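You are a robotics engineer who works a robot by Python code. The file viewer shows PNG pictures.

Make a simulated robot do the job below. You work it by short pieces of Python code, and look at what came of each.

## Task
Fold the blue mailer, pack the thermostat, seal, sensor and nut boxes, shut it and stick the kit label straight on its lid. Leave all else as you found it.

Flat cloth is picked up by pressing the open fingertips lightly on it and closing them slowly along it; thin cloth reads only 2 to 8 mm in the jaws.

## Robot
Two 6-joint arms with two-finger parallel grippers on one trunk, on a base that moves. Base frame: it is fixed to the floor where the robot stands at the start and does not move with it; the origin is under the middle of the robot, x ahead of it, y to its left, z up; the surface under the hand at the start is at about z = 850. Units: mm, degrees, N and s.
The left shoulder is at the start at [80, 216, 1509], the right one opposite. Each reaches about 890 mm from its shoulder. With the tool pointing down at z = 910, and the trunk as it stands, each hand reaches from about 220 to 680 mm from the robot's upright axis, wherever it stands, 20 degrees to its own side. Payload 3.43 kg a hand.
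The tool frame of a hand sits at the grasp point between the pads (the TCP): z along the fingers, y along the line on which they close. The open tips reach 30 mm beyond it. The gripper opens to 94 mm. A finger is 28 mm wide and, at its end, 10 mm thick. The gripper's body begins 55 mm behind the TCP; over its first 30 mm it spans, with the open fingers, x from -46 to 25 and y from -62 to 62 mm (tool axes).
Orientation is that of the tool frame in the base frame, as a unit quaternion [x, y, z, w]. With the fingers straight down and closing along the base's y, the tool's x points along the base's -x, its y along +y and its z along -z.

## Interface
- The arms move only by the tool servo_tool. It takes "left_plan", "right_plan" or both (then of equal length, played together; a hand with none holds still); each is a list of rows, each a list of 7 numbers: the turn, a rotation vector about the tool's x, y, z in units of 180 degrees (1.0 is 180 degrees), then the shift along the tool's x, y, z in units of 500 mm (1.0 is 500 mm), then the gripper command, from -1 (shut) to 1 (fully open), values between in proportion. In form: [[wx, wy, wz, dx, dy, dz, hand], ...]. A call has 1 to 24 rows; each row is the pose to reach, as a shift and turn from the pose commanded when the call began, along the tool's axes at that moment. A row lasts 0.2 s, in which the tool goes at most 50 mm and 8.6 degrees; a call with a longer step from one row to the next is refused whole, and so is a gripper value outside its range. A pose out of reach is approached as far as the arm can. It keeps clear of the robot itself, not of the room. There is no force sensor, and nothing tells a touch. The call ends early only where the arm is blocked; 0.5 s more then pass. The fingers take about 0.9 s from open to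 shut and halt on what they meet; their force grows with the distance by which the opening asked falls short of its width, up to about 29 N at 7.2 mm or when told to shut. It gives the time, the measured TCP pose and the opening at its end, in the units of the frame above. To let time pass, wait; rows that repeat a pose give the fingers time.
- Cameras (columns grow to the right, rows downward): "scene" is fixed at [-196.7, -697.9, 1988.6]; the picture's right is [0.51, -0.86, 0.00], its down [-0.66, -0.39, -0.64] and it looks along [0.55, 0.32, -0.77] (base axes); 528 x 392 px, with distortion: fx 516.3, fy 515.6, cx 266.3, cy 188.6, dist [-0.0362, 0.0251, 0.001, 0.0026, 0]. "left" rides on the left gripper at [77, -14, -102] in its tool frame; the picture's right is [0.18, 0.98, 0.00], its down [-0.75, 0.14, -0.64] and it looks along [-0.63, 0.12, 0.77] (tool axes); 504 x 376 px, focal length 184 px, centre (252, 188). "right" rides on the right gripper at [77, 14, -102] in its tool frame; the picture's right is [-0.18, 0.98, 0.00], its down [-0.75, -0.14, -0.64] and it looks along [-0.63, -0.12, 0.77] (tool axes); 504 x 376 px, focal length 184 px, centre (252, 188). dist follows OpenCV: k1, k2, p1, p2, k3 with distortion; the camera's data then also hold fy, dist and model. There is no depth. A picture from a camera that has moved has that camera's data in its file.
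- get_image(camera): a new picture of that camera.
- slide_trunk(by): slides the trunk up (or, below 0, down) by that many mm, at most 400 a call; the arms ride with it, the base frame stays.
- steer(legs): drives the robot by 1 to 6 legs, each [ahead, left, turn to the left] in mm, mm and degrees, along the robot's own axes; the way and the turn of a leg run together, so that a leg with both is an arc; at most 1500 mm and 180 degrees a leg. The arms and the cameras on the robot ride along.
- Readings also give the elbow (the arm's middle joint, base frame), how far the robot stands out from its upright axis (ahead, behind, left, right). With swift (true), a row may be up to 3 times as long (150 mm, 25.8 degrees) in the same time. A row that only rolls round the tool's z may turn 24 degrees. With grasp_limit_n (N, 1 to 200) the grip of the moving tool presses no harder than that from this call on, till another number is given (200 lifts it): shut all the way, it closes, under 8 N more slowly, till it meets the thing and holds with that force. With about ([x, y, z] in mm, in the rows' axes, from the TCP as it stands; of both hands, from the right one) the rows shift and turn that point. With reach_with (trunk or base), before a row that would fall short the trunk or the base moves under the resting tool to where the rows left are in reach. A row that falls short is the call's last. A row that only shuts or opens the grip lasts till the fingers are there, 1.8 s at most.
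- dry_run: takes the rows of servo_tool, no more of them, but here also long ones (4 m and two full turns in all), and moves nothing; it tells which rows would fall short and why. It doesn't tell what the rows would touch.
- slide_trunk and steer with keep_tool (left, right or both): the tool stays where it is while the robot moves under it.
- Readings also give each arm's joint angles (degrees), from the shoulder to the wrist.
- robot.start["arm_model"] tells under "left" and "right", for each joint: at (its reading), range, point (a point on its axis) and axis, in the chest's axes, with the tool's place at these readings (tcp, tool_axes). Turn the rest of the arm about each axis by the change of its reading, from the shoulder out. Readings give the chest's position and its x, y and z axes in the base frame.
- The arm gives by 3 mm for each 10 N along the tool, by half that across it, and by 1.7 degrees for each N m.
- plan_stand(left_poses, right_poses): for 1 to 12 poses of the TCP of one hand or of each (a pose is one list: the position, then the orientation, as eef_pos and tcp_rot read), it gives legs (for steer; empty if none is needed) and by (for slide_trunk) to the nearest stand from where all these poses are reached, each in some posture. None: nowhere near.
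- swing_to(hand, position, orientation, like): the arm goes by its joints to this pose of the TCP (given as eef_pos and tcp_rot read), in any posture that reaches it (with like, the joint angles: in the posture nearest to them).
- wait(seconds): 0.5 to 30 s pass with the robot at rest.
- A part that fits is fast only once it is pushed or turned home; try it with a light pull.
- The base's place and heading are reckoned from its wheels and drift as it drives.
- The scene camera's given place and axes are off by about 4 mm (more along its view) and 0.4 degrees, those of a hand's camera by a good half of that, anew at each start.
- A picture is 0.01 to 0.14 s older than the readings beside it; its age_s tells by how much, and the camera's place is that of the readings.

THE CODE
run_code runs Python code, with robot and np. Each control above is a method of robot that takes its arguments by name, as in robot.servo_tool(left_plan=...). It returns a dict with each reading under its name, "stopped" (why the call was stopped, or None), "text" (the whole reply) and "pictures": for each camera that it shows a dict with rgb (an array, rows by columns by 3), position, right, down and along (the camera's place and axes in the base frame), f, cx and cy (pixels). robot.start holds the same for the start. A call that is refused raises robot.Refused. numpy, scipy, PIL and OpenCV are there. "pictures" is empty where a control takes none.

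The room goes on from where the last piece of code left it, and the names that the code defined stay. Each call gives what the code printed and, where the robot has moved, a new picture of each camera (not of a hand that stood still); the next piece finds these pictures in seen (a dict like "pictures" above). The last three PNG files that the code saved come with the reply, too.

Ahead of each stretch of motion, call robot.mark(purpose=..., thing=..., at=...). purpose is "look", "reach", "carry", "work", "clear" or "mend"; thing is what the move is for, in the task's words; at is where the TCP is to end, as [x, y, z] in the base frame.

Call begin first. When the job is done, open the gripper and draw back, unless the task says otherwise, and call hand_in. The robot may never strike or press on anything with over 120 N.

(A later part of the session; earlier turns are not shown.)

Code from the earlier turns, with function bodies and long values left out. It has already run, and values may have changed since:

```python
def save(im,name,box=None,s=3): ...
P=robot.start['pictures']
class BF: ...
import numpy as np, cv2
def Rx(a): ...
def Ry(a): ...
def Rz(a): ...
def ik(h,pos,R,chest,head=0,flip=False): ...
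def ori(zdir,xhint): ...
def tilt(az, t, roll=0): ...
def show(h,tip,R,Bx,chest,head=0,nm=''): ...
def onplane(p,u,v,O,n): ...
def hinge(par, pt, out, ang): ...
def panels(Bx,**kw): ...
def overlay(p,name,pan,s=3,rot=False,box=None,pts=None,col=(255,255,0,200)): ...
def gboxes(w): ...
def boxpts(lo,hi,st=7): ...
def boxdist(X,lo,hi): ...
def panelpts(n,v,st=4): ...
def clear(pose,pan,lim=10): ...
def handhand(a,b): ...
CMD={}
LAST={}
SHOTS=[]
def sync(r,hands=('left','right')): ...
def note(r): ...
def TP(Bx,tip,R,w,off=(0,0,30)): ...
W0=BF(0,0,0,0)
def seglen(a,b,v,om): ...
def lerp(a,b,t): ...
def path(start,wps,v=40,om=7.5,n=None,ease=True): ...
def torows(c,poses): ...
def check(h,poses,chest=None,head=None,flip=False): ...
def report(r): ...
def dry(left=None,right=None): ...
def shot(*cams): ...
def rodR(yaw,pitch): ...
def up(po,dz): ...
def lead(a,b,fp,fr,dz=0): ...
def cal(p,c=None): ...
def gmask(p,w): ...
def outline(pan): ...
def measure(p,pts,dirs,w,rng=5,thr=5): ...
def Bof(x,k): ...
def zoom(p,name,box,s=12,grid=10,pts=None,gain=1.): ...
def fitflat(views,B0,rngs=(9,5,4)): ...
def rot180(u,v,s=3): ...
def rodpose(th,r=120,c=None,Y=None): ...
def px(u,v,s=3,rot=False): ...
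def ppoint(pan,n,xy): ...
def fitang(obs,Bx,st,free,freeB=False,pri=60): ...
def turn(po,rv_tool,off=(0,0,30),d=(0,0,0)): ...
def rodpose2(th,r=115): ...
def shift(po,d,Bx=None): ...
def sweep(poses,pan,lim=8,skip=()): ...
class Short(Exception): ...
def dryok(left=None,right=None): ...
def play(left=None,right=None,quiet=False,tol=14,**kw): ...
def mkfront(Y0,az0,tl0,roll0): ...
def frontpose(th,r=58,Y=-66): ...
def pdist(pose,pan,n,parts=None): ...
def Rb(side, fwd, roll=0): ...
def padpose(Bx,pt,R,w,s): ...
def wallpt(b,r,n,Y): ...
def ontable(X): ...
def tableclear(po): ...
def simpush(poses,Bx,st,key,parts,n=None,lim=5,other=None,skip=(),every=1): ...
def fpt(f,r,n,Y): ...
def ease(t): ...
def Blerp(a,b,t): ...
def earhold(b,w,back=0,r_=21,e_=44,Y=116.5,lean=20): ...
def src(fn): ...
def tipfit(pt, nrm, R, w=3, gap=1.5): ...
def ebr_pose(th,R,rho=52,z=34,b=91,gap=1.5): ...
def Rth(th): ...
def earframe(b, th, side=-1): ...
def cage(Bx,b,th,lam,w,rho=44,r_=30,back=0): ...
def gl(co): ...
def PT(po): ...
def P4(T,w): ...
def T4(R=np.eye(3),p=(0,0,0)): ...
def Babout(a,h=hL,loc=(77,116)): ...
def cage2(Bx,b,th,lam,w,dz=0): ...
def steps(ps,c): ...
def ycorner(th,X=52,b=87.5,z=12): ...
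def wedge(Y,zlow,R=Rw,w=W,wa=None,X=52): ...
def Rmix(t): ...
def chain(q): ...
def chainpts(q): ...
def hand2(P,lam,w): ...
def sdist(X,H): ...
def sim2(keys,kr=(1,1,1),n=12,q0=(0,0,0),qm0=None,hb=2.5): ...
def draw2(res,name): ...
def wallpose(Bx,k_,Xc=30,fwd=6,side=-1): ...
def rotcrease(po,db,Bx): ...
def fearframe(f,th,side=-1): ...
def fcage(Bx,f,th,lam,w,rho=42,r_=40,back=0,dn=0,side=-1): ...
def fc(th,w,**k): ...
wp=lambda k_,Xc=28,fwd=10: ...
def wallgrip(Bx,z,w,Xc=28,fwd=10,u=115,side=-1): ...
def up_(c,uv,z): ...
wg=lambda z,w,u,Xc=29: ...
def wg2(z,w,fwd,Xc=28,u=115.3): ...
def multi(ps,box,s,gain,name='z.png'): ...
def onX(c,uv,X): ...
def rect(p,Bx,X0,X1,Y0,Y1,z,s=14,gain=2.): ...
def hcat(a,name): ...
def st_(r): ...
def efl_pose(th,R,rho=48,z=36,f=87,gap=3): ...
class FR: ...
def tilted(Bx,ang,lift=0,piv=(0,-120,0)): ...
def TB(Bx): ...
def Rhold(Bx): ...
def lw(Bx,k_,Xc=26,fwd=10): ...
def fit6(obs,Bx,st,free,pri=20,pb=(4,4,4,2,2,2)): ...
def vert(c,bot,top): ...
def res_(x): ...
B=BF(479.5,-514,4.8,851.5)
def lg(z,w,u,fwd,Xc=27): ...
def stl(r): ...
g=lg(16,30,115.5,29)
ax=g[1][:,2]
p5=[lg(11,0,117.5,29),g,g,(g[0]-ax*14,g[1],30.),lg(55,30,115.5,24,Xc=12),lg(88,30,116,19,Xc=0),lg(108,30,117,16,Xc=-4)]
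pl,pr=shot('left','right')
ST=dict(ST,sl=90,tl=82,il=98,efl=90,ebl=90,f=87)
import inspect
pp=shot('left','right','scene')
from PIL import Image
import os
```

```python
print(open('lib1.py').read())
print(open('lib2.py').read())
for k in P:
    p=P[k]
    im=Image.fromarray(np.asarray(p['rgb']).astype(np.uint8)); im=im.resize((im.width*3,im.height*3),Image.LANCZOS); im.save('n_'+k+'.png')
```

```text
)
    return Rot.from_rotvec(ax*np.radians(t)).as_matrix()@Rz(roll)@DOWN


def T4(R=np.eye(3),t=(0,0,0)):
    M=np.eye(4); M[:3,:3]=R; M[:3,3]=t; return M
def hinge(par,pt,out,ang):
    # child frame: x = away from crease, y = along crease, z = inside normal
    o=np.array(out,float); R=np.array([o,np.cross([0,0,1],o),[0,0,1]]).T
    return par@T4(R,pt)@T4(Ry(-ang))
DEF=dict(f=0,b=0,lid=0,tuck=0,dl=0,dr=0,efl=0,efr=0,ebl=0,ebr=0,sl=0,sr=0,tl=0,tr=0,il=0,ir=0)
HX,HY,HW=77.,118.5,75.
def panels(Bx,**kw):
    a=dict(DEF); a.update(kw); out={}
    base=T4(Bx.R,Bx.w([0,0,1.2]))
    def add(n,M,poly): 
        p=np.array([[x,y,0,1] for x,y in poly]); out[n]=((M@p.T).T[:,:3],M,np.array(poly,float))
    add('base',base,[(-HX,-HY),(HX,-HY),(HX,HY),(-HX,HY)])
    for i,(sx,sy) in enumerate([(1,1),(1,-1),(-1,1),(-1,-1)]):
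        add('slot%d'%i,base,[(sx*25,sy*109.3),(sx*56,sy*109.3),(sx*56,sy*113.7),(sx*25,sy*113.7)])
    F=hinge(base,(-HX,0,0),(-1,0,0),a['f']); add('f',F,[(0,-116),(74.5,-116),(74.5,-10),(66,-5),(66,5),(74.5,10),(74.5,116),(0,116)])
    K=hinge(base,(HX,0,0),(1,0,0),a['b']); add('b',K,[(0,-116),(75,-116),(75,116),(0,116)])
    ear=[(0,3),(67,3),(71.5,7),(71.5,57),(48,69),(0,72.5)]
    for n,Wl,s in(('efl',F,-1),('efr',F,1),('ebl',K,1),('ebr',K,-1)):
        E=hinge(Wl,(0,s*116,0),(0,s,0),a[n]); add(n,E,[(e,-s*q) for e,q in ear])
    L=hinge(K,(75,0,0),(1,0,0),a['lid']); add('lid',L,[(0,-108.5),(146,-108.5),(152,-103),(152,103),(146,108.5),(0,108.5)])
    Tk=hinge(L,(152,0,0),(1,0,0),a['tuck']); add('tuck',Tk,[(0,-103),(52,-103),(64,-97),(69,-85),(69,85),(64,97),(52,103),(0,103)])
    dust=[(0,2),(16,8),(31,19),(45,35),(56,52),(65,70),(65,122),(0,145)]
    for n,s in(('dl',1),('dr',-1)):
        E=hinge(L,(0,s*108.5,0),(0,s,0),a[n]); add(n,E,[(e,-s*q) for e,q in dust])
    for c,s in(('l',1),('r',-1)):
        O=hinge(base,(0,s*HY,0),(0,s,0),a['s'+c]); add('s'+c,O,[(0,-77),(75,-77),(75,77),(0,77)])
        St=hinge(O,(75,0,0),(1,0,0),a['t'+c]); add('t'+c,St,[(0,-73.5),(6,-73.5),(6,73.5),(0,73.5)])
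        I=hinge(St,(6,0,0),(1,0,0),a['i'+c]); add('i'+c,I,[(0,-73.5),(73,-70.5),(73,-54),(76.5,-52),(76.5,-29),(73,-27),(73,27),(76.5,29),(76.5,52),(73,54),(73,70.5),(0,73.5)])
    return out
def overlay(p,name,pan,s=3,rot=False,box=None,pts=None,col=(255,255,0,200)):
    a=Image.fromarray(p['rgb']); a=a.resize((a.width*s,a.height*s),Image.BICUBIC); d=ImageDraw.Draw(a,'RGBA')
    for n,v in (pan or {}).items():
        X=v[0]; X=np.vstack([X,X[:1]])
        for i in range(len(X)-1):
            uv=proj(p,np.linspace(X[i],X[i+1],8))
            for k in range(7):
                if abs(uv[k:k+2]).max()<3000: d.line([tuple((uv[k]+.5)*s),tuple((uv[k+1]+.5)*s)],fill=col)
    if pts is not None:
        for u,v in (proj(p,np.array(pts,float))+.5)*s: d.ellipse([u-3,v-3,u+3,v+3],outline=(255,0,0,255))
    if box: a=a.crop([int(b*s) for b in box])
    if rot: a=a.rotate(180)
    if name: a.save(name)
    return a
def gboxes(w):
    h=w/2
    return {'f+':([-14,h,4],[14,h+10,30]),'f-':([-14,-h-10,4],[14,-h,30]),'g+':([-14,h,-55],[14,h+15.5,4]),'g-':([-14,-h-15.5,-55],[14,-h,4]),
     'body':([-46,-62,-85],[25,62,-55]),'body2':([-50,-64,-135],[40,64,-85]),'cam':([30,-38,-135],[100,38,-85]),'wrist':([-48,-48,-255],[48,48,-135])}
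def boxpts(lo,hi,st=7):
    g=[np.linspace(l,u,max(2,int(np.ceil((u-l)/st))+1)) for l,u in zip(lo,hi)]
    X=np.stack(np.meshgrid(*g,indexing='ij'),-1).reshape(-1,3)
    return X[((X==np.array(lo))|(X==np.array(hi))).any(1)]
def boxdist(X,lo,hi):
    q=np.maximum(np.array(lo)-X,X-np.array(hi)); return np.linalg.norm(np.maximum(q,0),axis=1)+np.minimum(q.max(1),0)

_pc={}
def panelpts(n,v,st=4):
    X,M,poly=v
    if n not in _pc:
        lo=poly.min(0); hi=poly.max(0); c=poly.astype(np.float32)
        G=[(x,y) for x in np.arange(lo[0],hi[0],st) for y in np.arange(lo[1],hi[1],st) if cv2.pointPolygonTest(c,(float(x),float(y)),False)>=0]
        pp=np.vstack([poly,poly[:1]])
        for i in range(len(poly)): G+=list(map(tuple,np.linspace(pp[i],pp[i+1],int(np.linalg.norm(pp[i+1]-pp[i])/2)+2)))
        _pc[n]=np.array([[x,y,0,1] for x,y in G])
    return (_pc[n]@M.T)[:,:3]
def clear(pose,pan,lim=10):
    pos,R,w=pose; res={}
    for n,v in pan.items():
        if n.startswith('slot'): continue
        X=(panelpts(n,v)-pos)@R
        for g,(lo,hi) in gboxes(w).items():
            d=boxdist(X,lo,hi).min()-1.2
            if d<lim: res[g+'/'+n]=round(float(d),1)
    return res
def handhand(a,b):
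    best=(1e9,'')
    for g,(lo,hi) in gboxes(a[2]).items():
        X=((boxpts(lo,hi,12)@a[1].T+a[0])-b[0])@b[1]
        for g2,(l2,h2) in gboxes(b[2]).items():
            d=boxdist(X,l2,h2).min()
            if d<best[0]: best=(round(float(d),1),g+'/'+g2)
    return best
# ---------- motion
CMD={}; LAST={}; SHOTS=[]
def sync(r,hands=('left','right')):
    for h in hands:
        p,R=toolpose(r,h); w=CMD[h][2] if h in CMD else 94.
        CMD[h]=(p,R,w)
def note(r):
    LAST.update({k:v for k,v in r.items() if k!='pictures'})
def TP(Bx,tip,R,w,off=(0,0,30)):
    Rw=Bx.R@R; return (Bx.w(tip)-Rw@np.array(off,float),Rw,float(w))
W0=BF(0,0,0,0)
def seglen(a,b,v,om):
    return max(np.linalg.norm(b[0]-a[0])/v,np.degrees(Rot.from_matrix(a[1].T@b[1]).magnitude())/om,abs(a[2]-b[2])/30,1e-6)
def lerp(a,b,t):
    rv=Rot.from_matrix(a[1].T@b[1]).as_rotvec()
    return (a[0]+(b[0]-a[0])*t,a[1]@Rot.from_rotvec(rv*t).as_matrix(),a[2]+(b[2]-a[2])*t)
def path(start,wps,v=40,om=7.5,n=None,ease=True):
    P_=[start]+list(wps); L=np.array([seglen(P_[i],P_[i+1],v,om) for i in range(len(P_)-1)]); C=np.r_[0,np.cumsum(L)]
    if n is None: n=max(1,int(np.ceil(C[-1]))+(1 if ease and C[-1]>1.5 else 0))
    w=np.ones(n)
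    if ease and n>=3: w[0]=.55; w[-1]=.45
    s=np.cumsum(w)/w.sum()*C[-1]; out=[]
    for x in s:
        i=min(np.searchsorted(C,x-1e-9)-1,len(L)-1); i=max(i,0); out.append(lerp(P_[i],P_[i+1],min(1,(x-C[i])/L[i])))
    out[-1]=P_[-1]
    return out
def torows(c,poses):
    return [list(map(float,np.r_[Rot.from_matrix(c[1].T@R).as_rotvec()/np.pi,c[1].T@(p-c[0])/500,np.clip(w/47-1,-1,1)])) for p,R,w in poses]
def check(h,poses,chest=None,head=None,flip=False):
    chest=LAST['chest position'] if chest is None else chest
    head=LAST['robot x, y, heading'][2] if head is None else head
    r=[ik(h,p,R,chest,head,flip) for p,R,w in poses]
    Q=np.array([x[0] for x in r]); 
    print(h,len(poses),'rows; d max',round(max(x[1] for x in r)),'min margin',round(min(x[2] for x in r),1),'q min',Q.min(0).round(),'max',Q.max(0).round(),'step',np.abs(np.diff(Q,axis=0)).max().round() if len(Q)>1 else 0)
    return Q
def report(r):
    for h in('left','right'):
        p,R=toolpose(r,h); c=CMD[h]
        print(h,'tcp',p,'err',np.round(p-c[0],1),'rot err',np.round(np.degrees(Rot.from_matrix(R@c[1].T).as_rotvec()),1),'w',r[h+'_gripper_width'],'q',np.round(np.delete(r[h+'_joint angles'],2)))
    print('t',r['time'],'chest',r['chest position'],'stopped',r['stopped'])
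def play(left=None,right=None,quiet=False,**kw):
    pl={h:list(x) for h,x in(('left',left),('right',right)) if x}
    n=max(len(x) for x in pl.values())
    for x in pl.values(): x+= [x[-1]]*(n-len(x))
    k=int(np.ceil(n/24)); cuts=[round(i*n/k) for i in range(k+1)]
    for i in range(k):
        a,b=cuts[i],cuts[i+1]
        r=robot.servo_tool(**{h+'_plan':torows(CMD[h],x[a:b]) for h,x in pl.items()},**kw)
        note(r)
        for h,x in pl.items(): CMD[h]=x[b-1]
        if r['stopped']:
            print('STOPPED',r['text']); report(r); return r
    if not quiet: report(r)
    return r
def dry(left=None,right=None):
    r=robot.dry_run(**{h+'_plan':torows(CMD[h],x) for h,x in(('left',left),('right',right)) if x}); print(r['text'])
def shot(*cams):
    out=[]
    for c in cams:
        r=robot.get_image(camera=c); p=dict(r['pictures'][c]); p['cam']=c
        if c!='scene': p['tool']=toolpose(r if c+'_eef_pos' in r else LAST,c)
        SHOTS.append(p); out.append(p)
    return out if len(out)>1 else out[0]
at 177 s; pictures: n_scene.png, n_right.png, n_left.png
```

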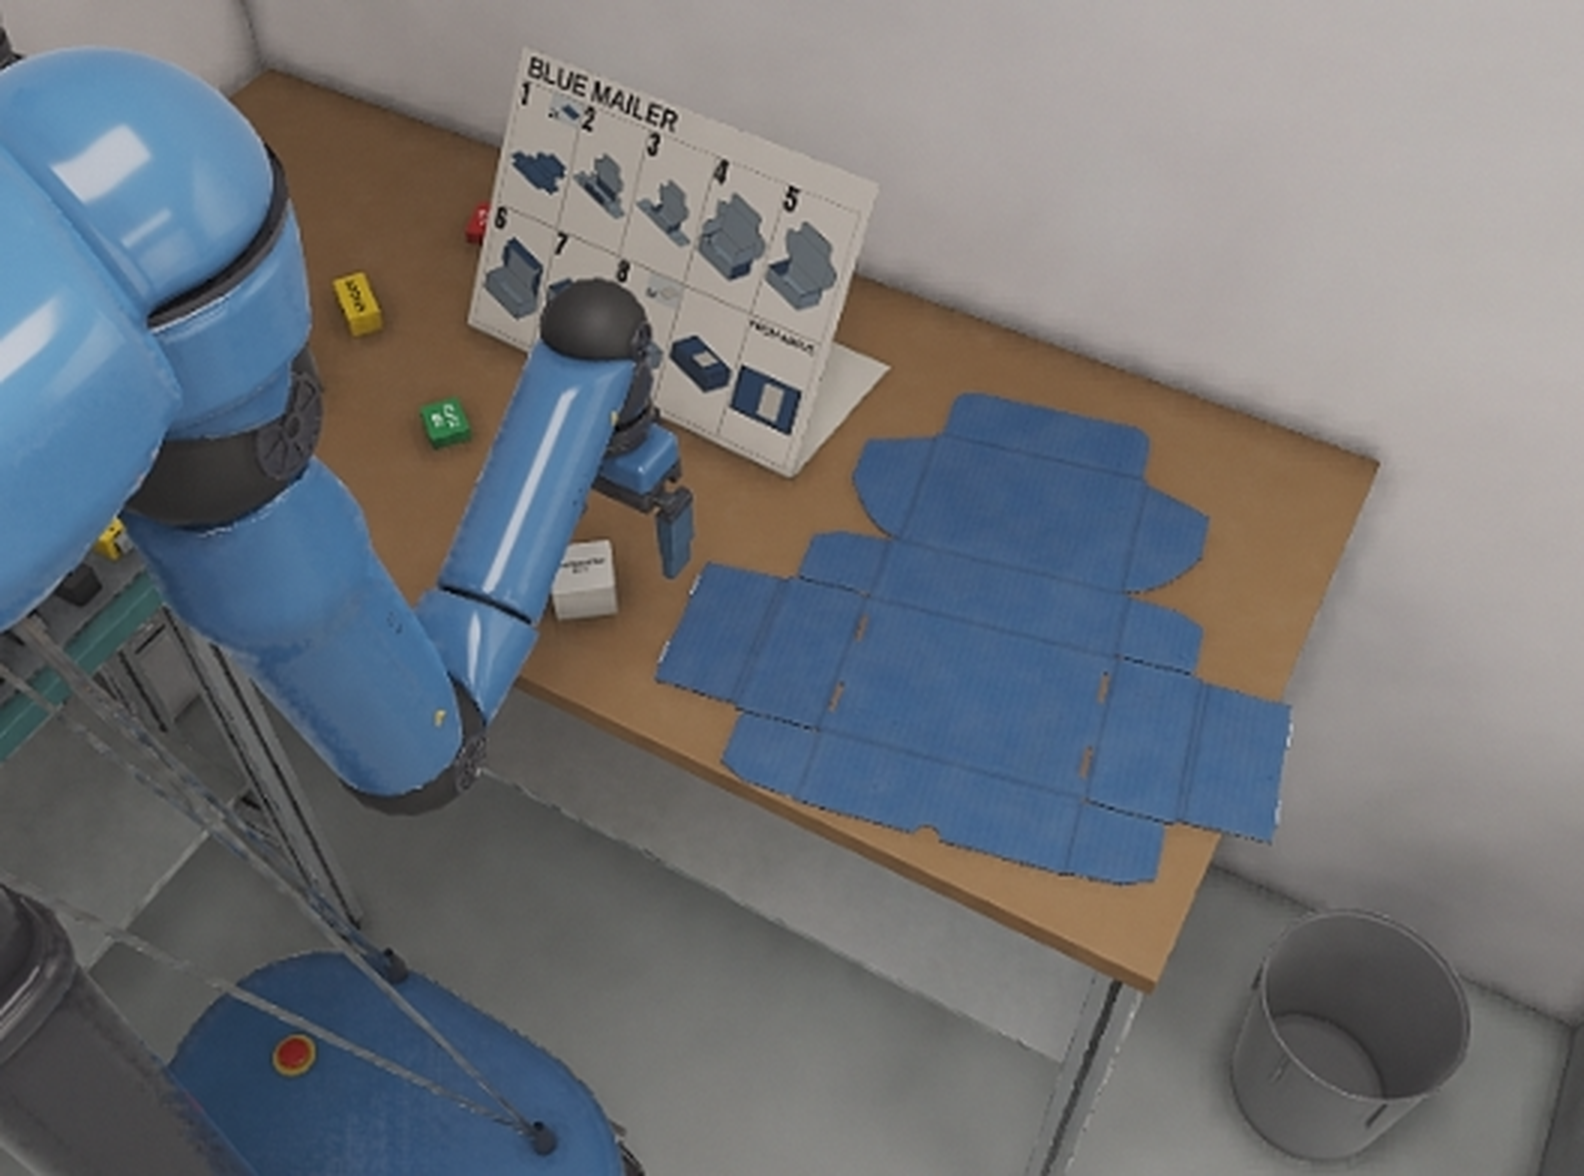

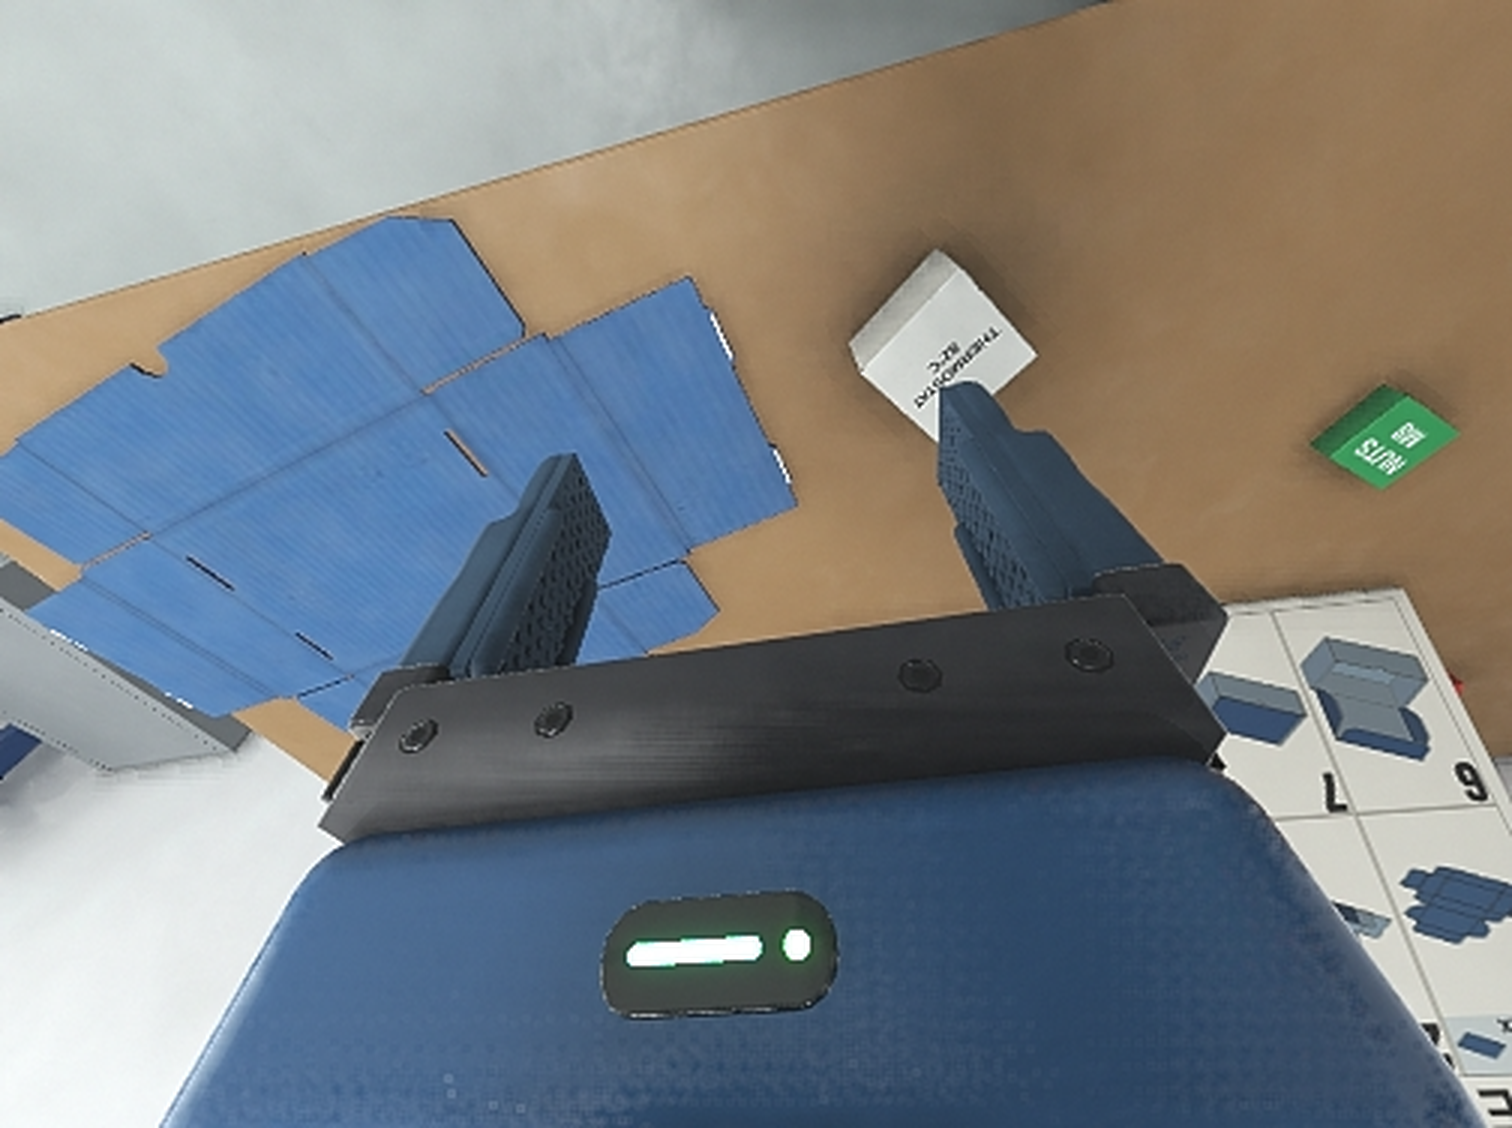

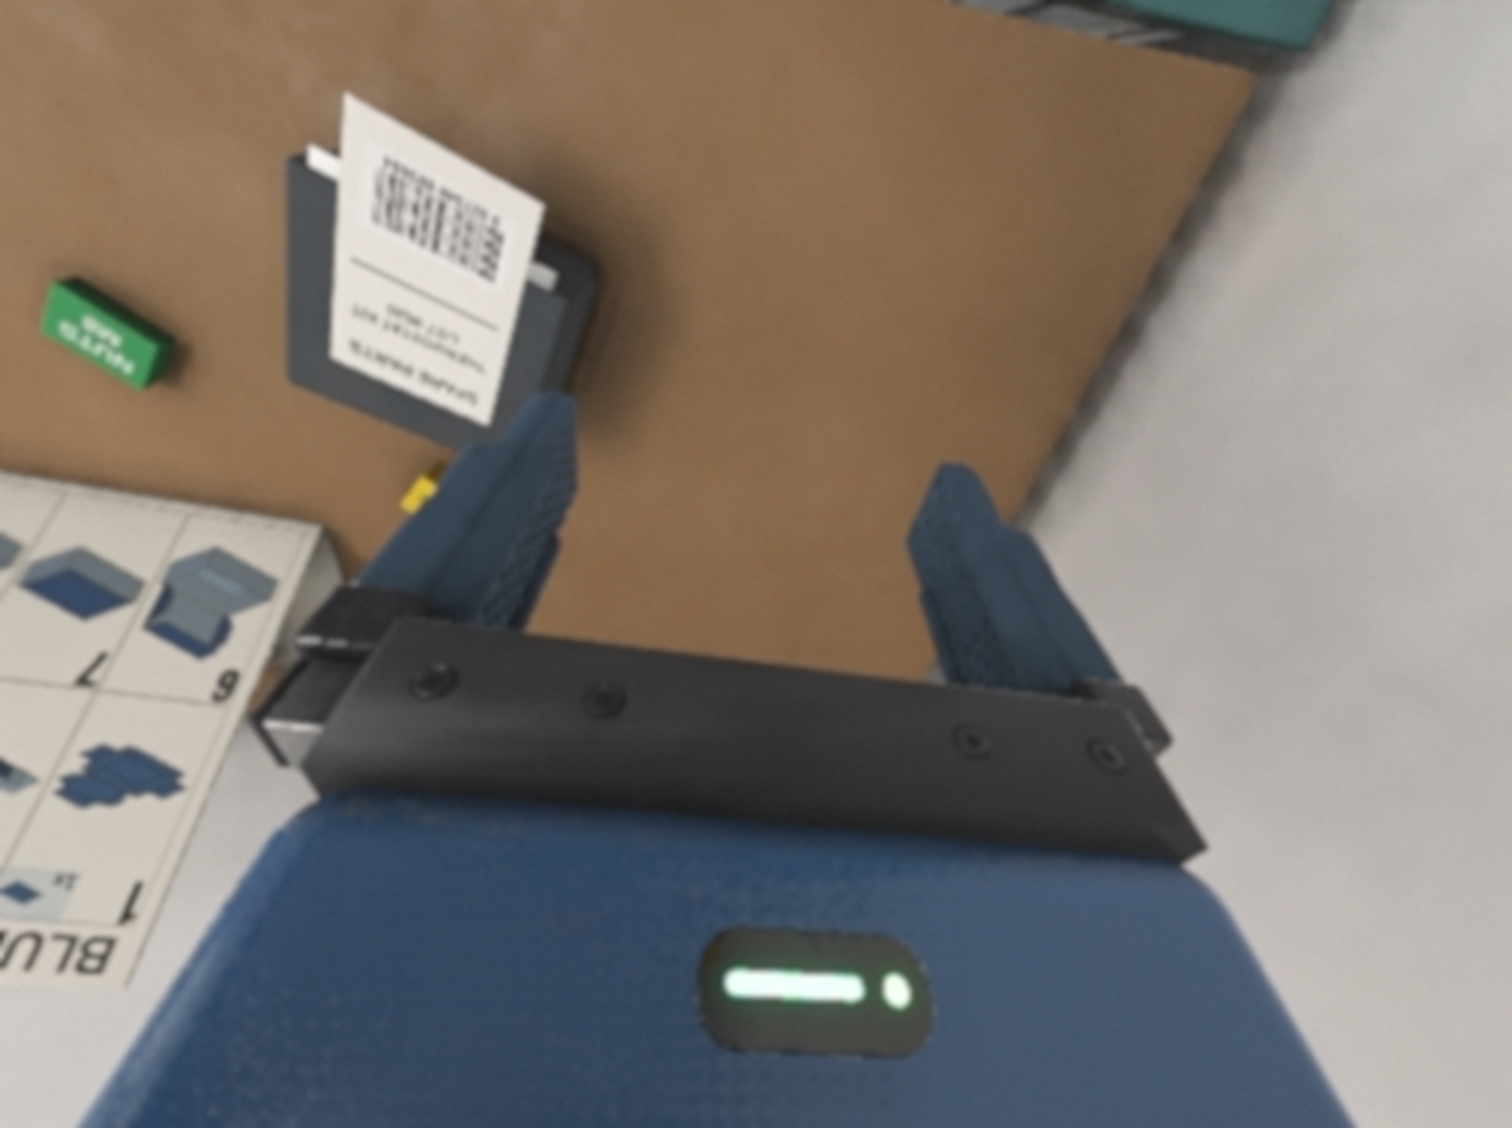

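```python
import inspect
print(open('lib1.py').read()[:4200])
sync(LAST,['left']); CMD['left']=(CMD['left'][0],CMD['left'][1],30.)
def Raz(az,lean): return Rz(az)@Rb(0,lean,0)
Rth=Raz(40,15)
print(Rth.round(2))
g_th=TP(W0,[464,-68,851.5+12],Rth,94)
hov=(g_th[0]-Rth[:,2]*62,Rth,94.)
print(g_th[0],hov[0])
mid=(np.array([452,-230,985.]),lerp(CMD['left'],hov,.55)[1],80.)
pl=path(CMD['left'],[mid,hov],v=45,om=8)
check('left',pl)
print(sweep(pl,panels(B,**ST),lim=25))
print([np.round(p[0]) for p in pl])
dryok(left=pl)
```

```text
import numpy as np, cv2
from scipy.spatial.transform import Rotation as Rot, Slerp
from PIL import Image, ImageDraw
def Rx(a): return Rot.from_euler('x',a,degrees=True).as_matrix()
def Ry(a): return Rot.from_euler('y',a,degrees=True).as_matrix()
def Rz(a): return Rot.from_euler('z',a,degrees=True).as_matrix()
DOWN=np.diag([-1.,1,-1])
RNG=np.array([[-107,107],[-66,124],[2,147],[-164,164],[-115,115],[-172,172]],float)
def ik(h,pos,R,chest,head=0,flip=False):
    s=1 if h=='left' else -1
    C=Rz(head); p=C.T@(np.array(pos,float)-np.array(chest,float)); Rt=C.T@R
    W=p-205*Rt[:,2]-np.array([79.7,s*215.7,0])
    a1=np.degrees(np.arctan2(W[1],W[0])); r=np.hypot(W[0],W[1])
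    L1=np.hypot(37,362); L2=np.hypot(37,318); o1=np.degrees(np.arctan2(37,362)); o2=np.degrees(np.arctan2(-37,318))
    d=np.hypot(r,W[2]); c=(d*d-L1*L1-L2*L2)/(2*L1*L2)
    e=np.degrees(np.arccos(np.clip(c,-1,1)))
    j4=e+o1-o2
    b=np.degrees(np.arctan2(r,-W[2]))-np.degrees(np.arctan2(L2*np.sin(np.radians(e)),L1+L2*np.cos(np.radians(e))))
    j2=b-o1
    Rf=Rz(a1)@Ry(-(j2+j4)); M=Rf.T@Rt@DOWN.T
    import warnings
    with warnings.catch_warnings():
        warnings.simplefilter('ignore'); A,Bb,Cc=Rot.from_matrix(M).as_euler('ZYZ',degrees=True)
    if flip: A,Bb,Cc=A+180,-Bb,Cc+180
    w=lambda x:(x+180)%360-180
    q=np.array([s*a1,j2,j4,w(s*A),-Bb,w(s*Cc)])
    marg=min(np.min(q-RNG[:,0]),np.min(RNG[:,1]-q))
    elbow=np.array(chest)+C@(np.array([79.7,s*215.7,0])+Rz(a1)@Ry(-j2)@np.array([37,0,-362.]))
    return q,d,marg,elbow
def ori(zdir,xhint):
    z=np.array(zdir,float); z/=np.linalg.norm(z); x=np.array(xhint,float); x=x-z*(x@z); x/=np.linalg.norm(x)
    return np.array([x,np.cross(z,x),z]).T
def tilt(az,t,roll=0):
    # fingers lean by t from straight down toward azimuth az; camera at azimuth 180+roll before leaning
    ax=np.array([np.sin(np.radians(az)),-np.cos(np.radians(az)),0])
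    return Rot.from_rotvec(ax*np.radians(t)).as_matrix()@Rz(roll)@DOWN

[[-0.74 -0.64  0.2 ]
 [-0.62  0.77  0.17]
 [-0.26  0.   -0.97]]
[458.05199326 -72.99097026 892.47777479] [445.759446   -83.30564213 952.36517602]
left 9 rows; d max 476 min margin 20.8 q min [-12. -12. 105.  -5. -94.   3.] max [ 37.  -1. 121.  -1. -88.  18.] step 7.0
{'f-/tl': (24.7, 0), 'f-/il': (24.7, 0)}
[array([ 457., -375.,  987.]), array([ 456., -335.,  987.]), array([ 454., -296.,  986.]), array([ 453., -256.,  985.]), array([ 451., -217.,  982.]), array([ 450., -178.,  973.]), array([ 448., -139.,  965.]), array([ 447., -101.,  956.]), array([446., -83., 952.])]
at 177 s; pictures: scene
```

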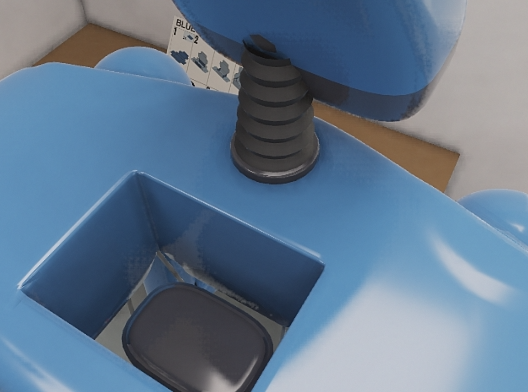

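```python
robot.mark(purpose='reach',thing='thermostat box',at=[float(x) for x in g_th[0].round()])
r=play(left=pl)
pL=shot('left')
def cuboid(c,az,dims,z0=851.5):
    a,b,h=dims; R_=Rz(az); P_=lambda x,y,z: np.array([c[0],c[1],z0])+R_@np.array([x*a/2,y*b/2,z*h])
    top=np.array([P_(1,1,1),P_(1,-1,1),P_(-1,-1,1),P_(-1,1,1)]); bot=np.array([P_(1,1,0),P_(1,-1,0),P_(-1,-1,0),P_(-1,1,0)])
    d={'top':(top,),'bot':(bot,)}
    for i in range(4): d['e%d'%i]=(np.array([top[i],bot[i]]),)
    return d
overlay(cal(pL),'a.png',cuboid((464,-68),40,(57,57,39)),s=3)
```

```text
left tcp [444.1 -84.4 951.6] err [-1.7 -1.1 -0.8] rot err [-0.4  0.1  0.2] w 92.4 q [ 37.  -2. 105.  -0. -89.   3.]
right tcp [ 493.4 -628.3  895.2] err [-0.1 -0.7  0.4] rot err [ 0.3 -0.1 -0.2] w 12.9 q [-25. -10. 100. -11. -63.  24.]
t 179.4 chest [49.5, -542.6, 1476.4] stopped None
at 179 s; pictures: scene, left, a.png
```

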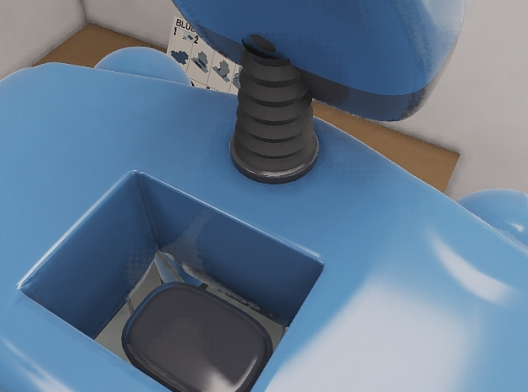

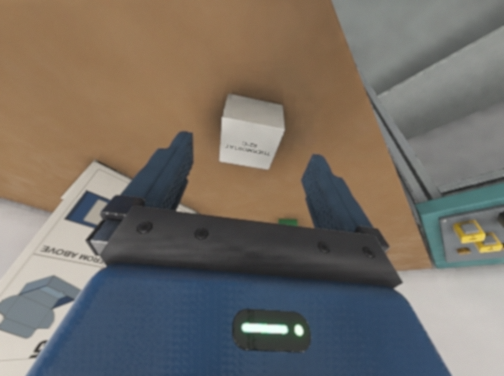

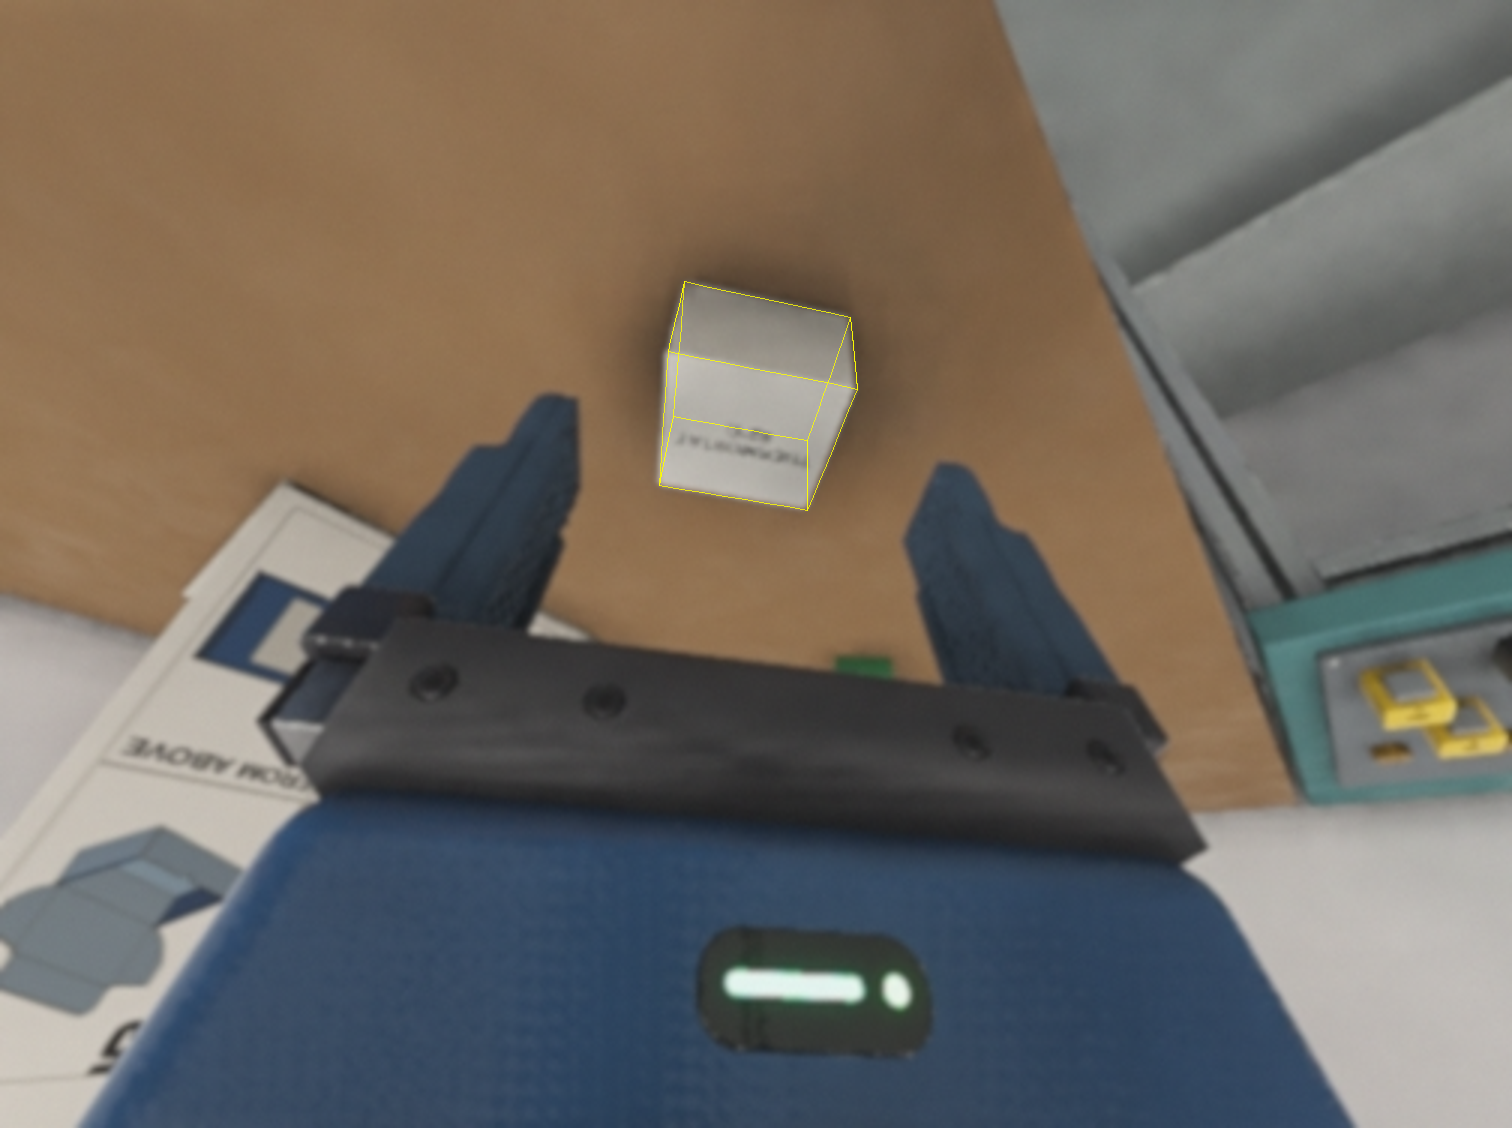

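```python
sync(LAST,['left']); CMD['left']=(CMD['left'][0],CMD['left'][1],94.)
g_th=TP(W0,[466,-66.5,851.5+11],Rth,74)
pl=path(CMD['left'],[(g_th[0]-Rth[:,2]*25,Rth,84.),g_th],v=32,om=8)
r=play(left=pl,quiet=True)
r=play(left=[(g_th[0],Rth,0.)],grasp_limit_n=14)
pL=shot('left')
overlay(cal(pL),'a.png',cuboid((464,-68),40,(57,57,39)),s=2)
```

```text
left tcp [460.6 -71.3 891. ] err [ 0.5  0.2 -0.5] rot err [ 0.3 -0.  -0.2] w 59.6 q [ 37.   1.  91.  -1. -77.   3.]
right tcp [ 493.4 -628.3  895.2] err [-0.1 -0.7  0.4] rot err [ 0.3 -0.1 -0.2] w 12.9 q [-25. -10. 100. -11. -63.  24.]
t 181.5 chest [49.6, -542.6, 1476.4] stopped None
at 182 s; pictures: scene, left, a.png
```

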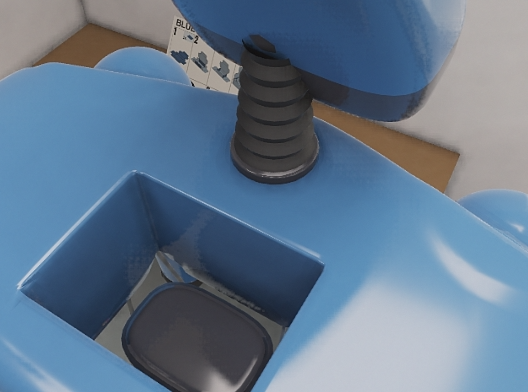

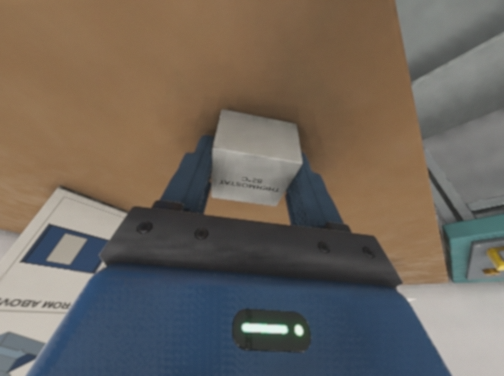

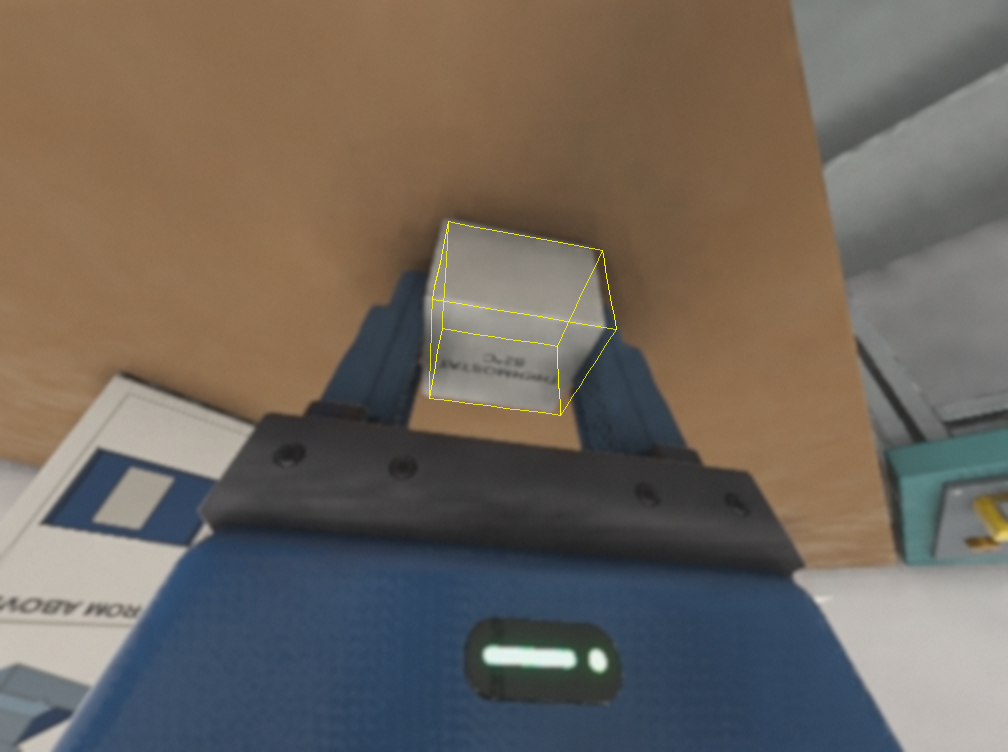

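```python
sync(LAST); CMD['left']=(CMD['left'][0],CMD['left'][1],0.); CMD['right']=(CMD['right'][0],CMD['right'][1],0.)
Bn=BF(477,-514,4.8,851.5)
TRrel=np.linalg.inv(TB(Bn))@PT(CMD['right'])
def Rh2(Bx,w=0.): return P4(TB(Bx)@TRrel,w)
zTH=CMD['left'][0][2]
Lh=(np.array([470,-30,1022.]),Raz(0,15),0.)
pl=path(CMD['left'],[up(CMD['left'],30),Lh],v=36,om=8)
n=len(pl)
pr=path(CMD['right'],[up(CMD['right'],14),Rh2(BF(477,-514,0.3,851.5+22))],n=n)
check('left',pl); check('right',pr)
for by in (-544,-400,-250,-105):
    check('left',[Lh],chest=[50+(25 if by>-200 else 0),by,1476.4])
robot.mark(purpose='carry',thing='thermostat box and blue mailer',at=[470,-30,1022])
r=play(left=pl,right=pr)
pL,pR=shot('left','right')
```

```text
left 7 rows; d max 519 min margin 12.6 q min [  37.    1.   94.   -1. -102.  -42.] max [ 46.  11. 102.  11. -80.   3.] step 9.0
right 7 rows; d max 493 min margin 42.3 q min [-27. -11. 100. -14. -68.  23.] max [-25. -10. 105. -11. -63.  30.] step 2.0
left 1 rows; d max 487 min margin 12.6 q min [  46.   11.  102.   11. -102.  -43.] max [  46.   11.  102.   11. -102.  -43.] step 0
left 1 rows; d max 415 min margin 12.3 q min [  28.   -2.  118.    7. -103.  -26.] max [  28.   -2.  118.    7. -103.  -26.] step 0
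left 1 rows; d max 386 min margin 13.8 q min [   1.   -8.  124.    0. -101.   -1.] max [   1.   -8.  124.    0. -101.   -1.] step 0
left 1 rows; d max 393 min margin 12.1 q min [ -28.   -6.  123.   -7. -103.   26.] max [ -28.   -6.  123.   -7. -103.   26.] step 0
left tcp [ 471.3  -30.1 1023.1] err [ 1.3 -0.1  1.1] rot err [-0.1  0.2 -0.1] w 59.6 q [  46.   11.  102.   11. -103.  -42.]
right tcp [ 484.9 -627.   914.9] err [ 0.5  2.2 -2.3] rot err [-0.7  0.   0. ] w 12.9 q [-27. -11. 104. -14. -68.  30.]
t 183.3 chest [49.8, -541.6, 1475.4] stopped None
at 183 s; pictures: scene, right, left
```

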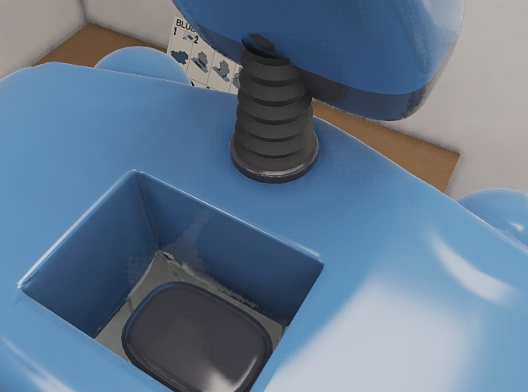

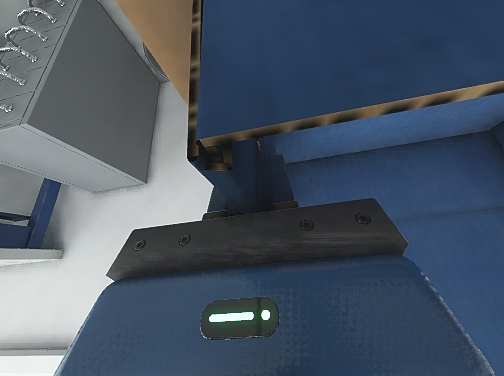

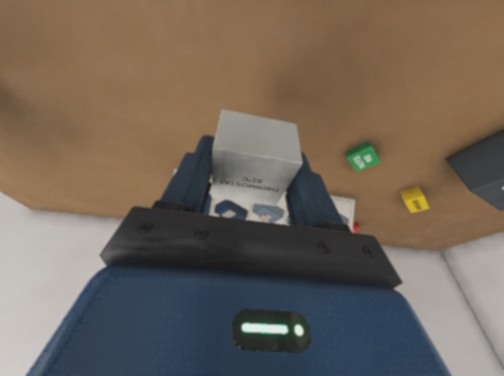

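```python
pTh=pL
robot.mark(purpose='carry',thing='blue mailer',at=[512,-188,915])
r=robot.steer(legs=[[0,250,0],[28,189,0]],keep_tool='left')
note(r); sync(r); print(r['text'][:1500]); report(r)
pL,pR,pS=shot('left','right','scene')
```

```text
time: 192.8
left_eef_pos: [470.0, -32.7, 1022.3]
left_tcp_rot: [-0.001, 0.992, 0.001, 0.13]
left_gripper_width: 59.6
left_joint angles: [-29.1, -5.9, 0.0, 122.7, -7.4, -103.5, 26.2]
left_elbow: [151.6, 108.0, 1110.0]
right_eef_pos: [509.8, -189.4, 916.1]
right_tcp_rot: [0.0, 0.968, -0.006, 0.25]
right_gripper_width: 12.9
right_joint angles: [-27.1, -11.0, 0.0, 104.5, -14.5, -68.1, 29.8]
right_elbow: [128.4, -335.7, 1112.7]
trunk travel left (down, up): [-807.0, 33.0]
robot x, y, heading: [79.4, -107.9, 0.4]
stands out: [462.0, 373.0, 370.0, 370.0]
chest position: [77.0, -105.5, 1474.8]
chest axes: [[1.0, 0.0071, -0.0004], [-0.0071, 1.0, -0.0005], [0.0004, 0.0005, 1.0]]
left tcp [ 470.   -32.7 1022.3] err [0. 0. 0.] rot err [0. 0. 0.] w 59.6 q [ -29.   -6.  123.   -7. -104.   26.]
right tcp [ 509.8 -189.4  916.1] err [0. 0. 0.] rot err [0. 0. 0.] w 12.9 q [-27. -11. 104. -14. -68.  30.]
t 192.8 chest [77.0, -105.5, 1474.8] stopped None
at 193 s; pictures: scene, right, left
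```

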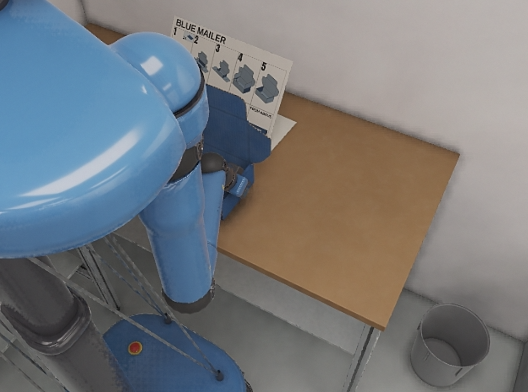

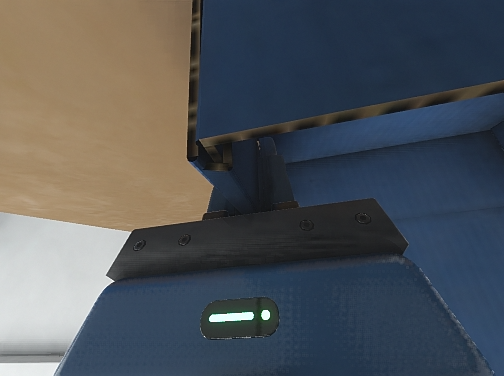

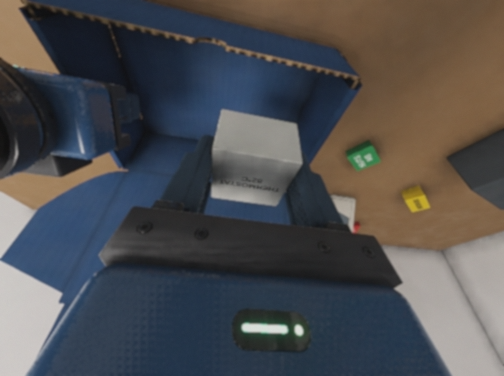

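```python
CMD['left']=(CMD['left'][0],CMD['left'][1],0.); CMD['right']=(CMD['right'][0],CMD['right'][1],0.)
Tb=PT(CMD['right'])@np.linalg.inv(TRrel)
print(Tb.round(3))
Bc=FR(Tb[:3,:3],Tb[:3,3])
overlay(cal(pL),'a.png',panels(Bc,**ST),s=3)
zoom(pL,'b.png',(320,120,504,250),s=8,gain=1.2)
```

```text
[[  1.     -0.008   0.003 501.994]
 [  0.008   1.      0.013 -74.781]
 [ -0.003  -0.013   1.    870.881]
 [  0.      0.      0.      1.   ]]
at 193 s; pictures: a.png, b.png
```

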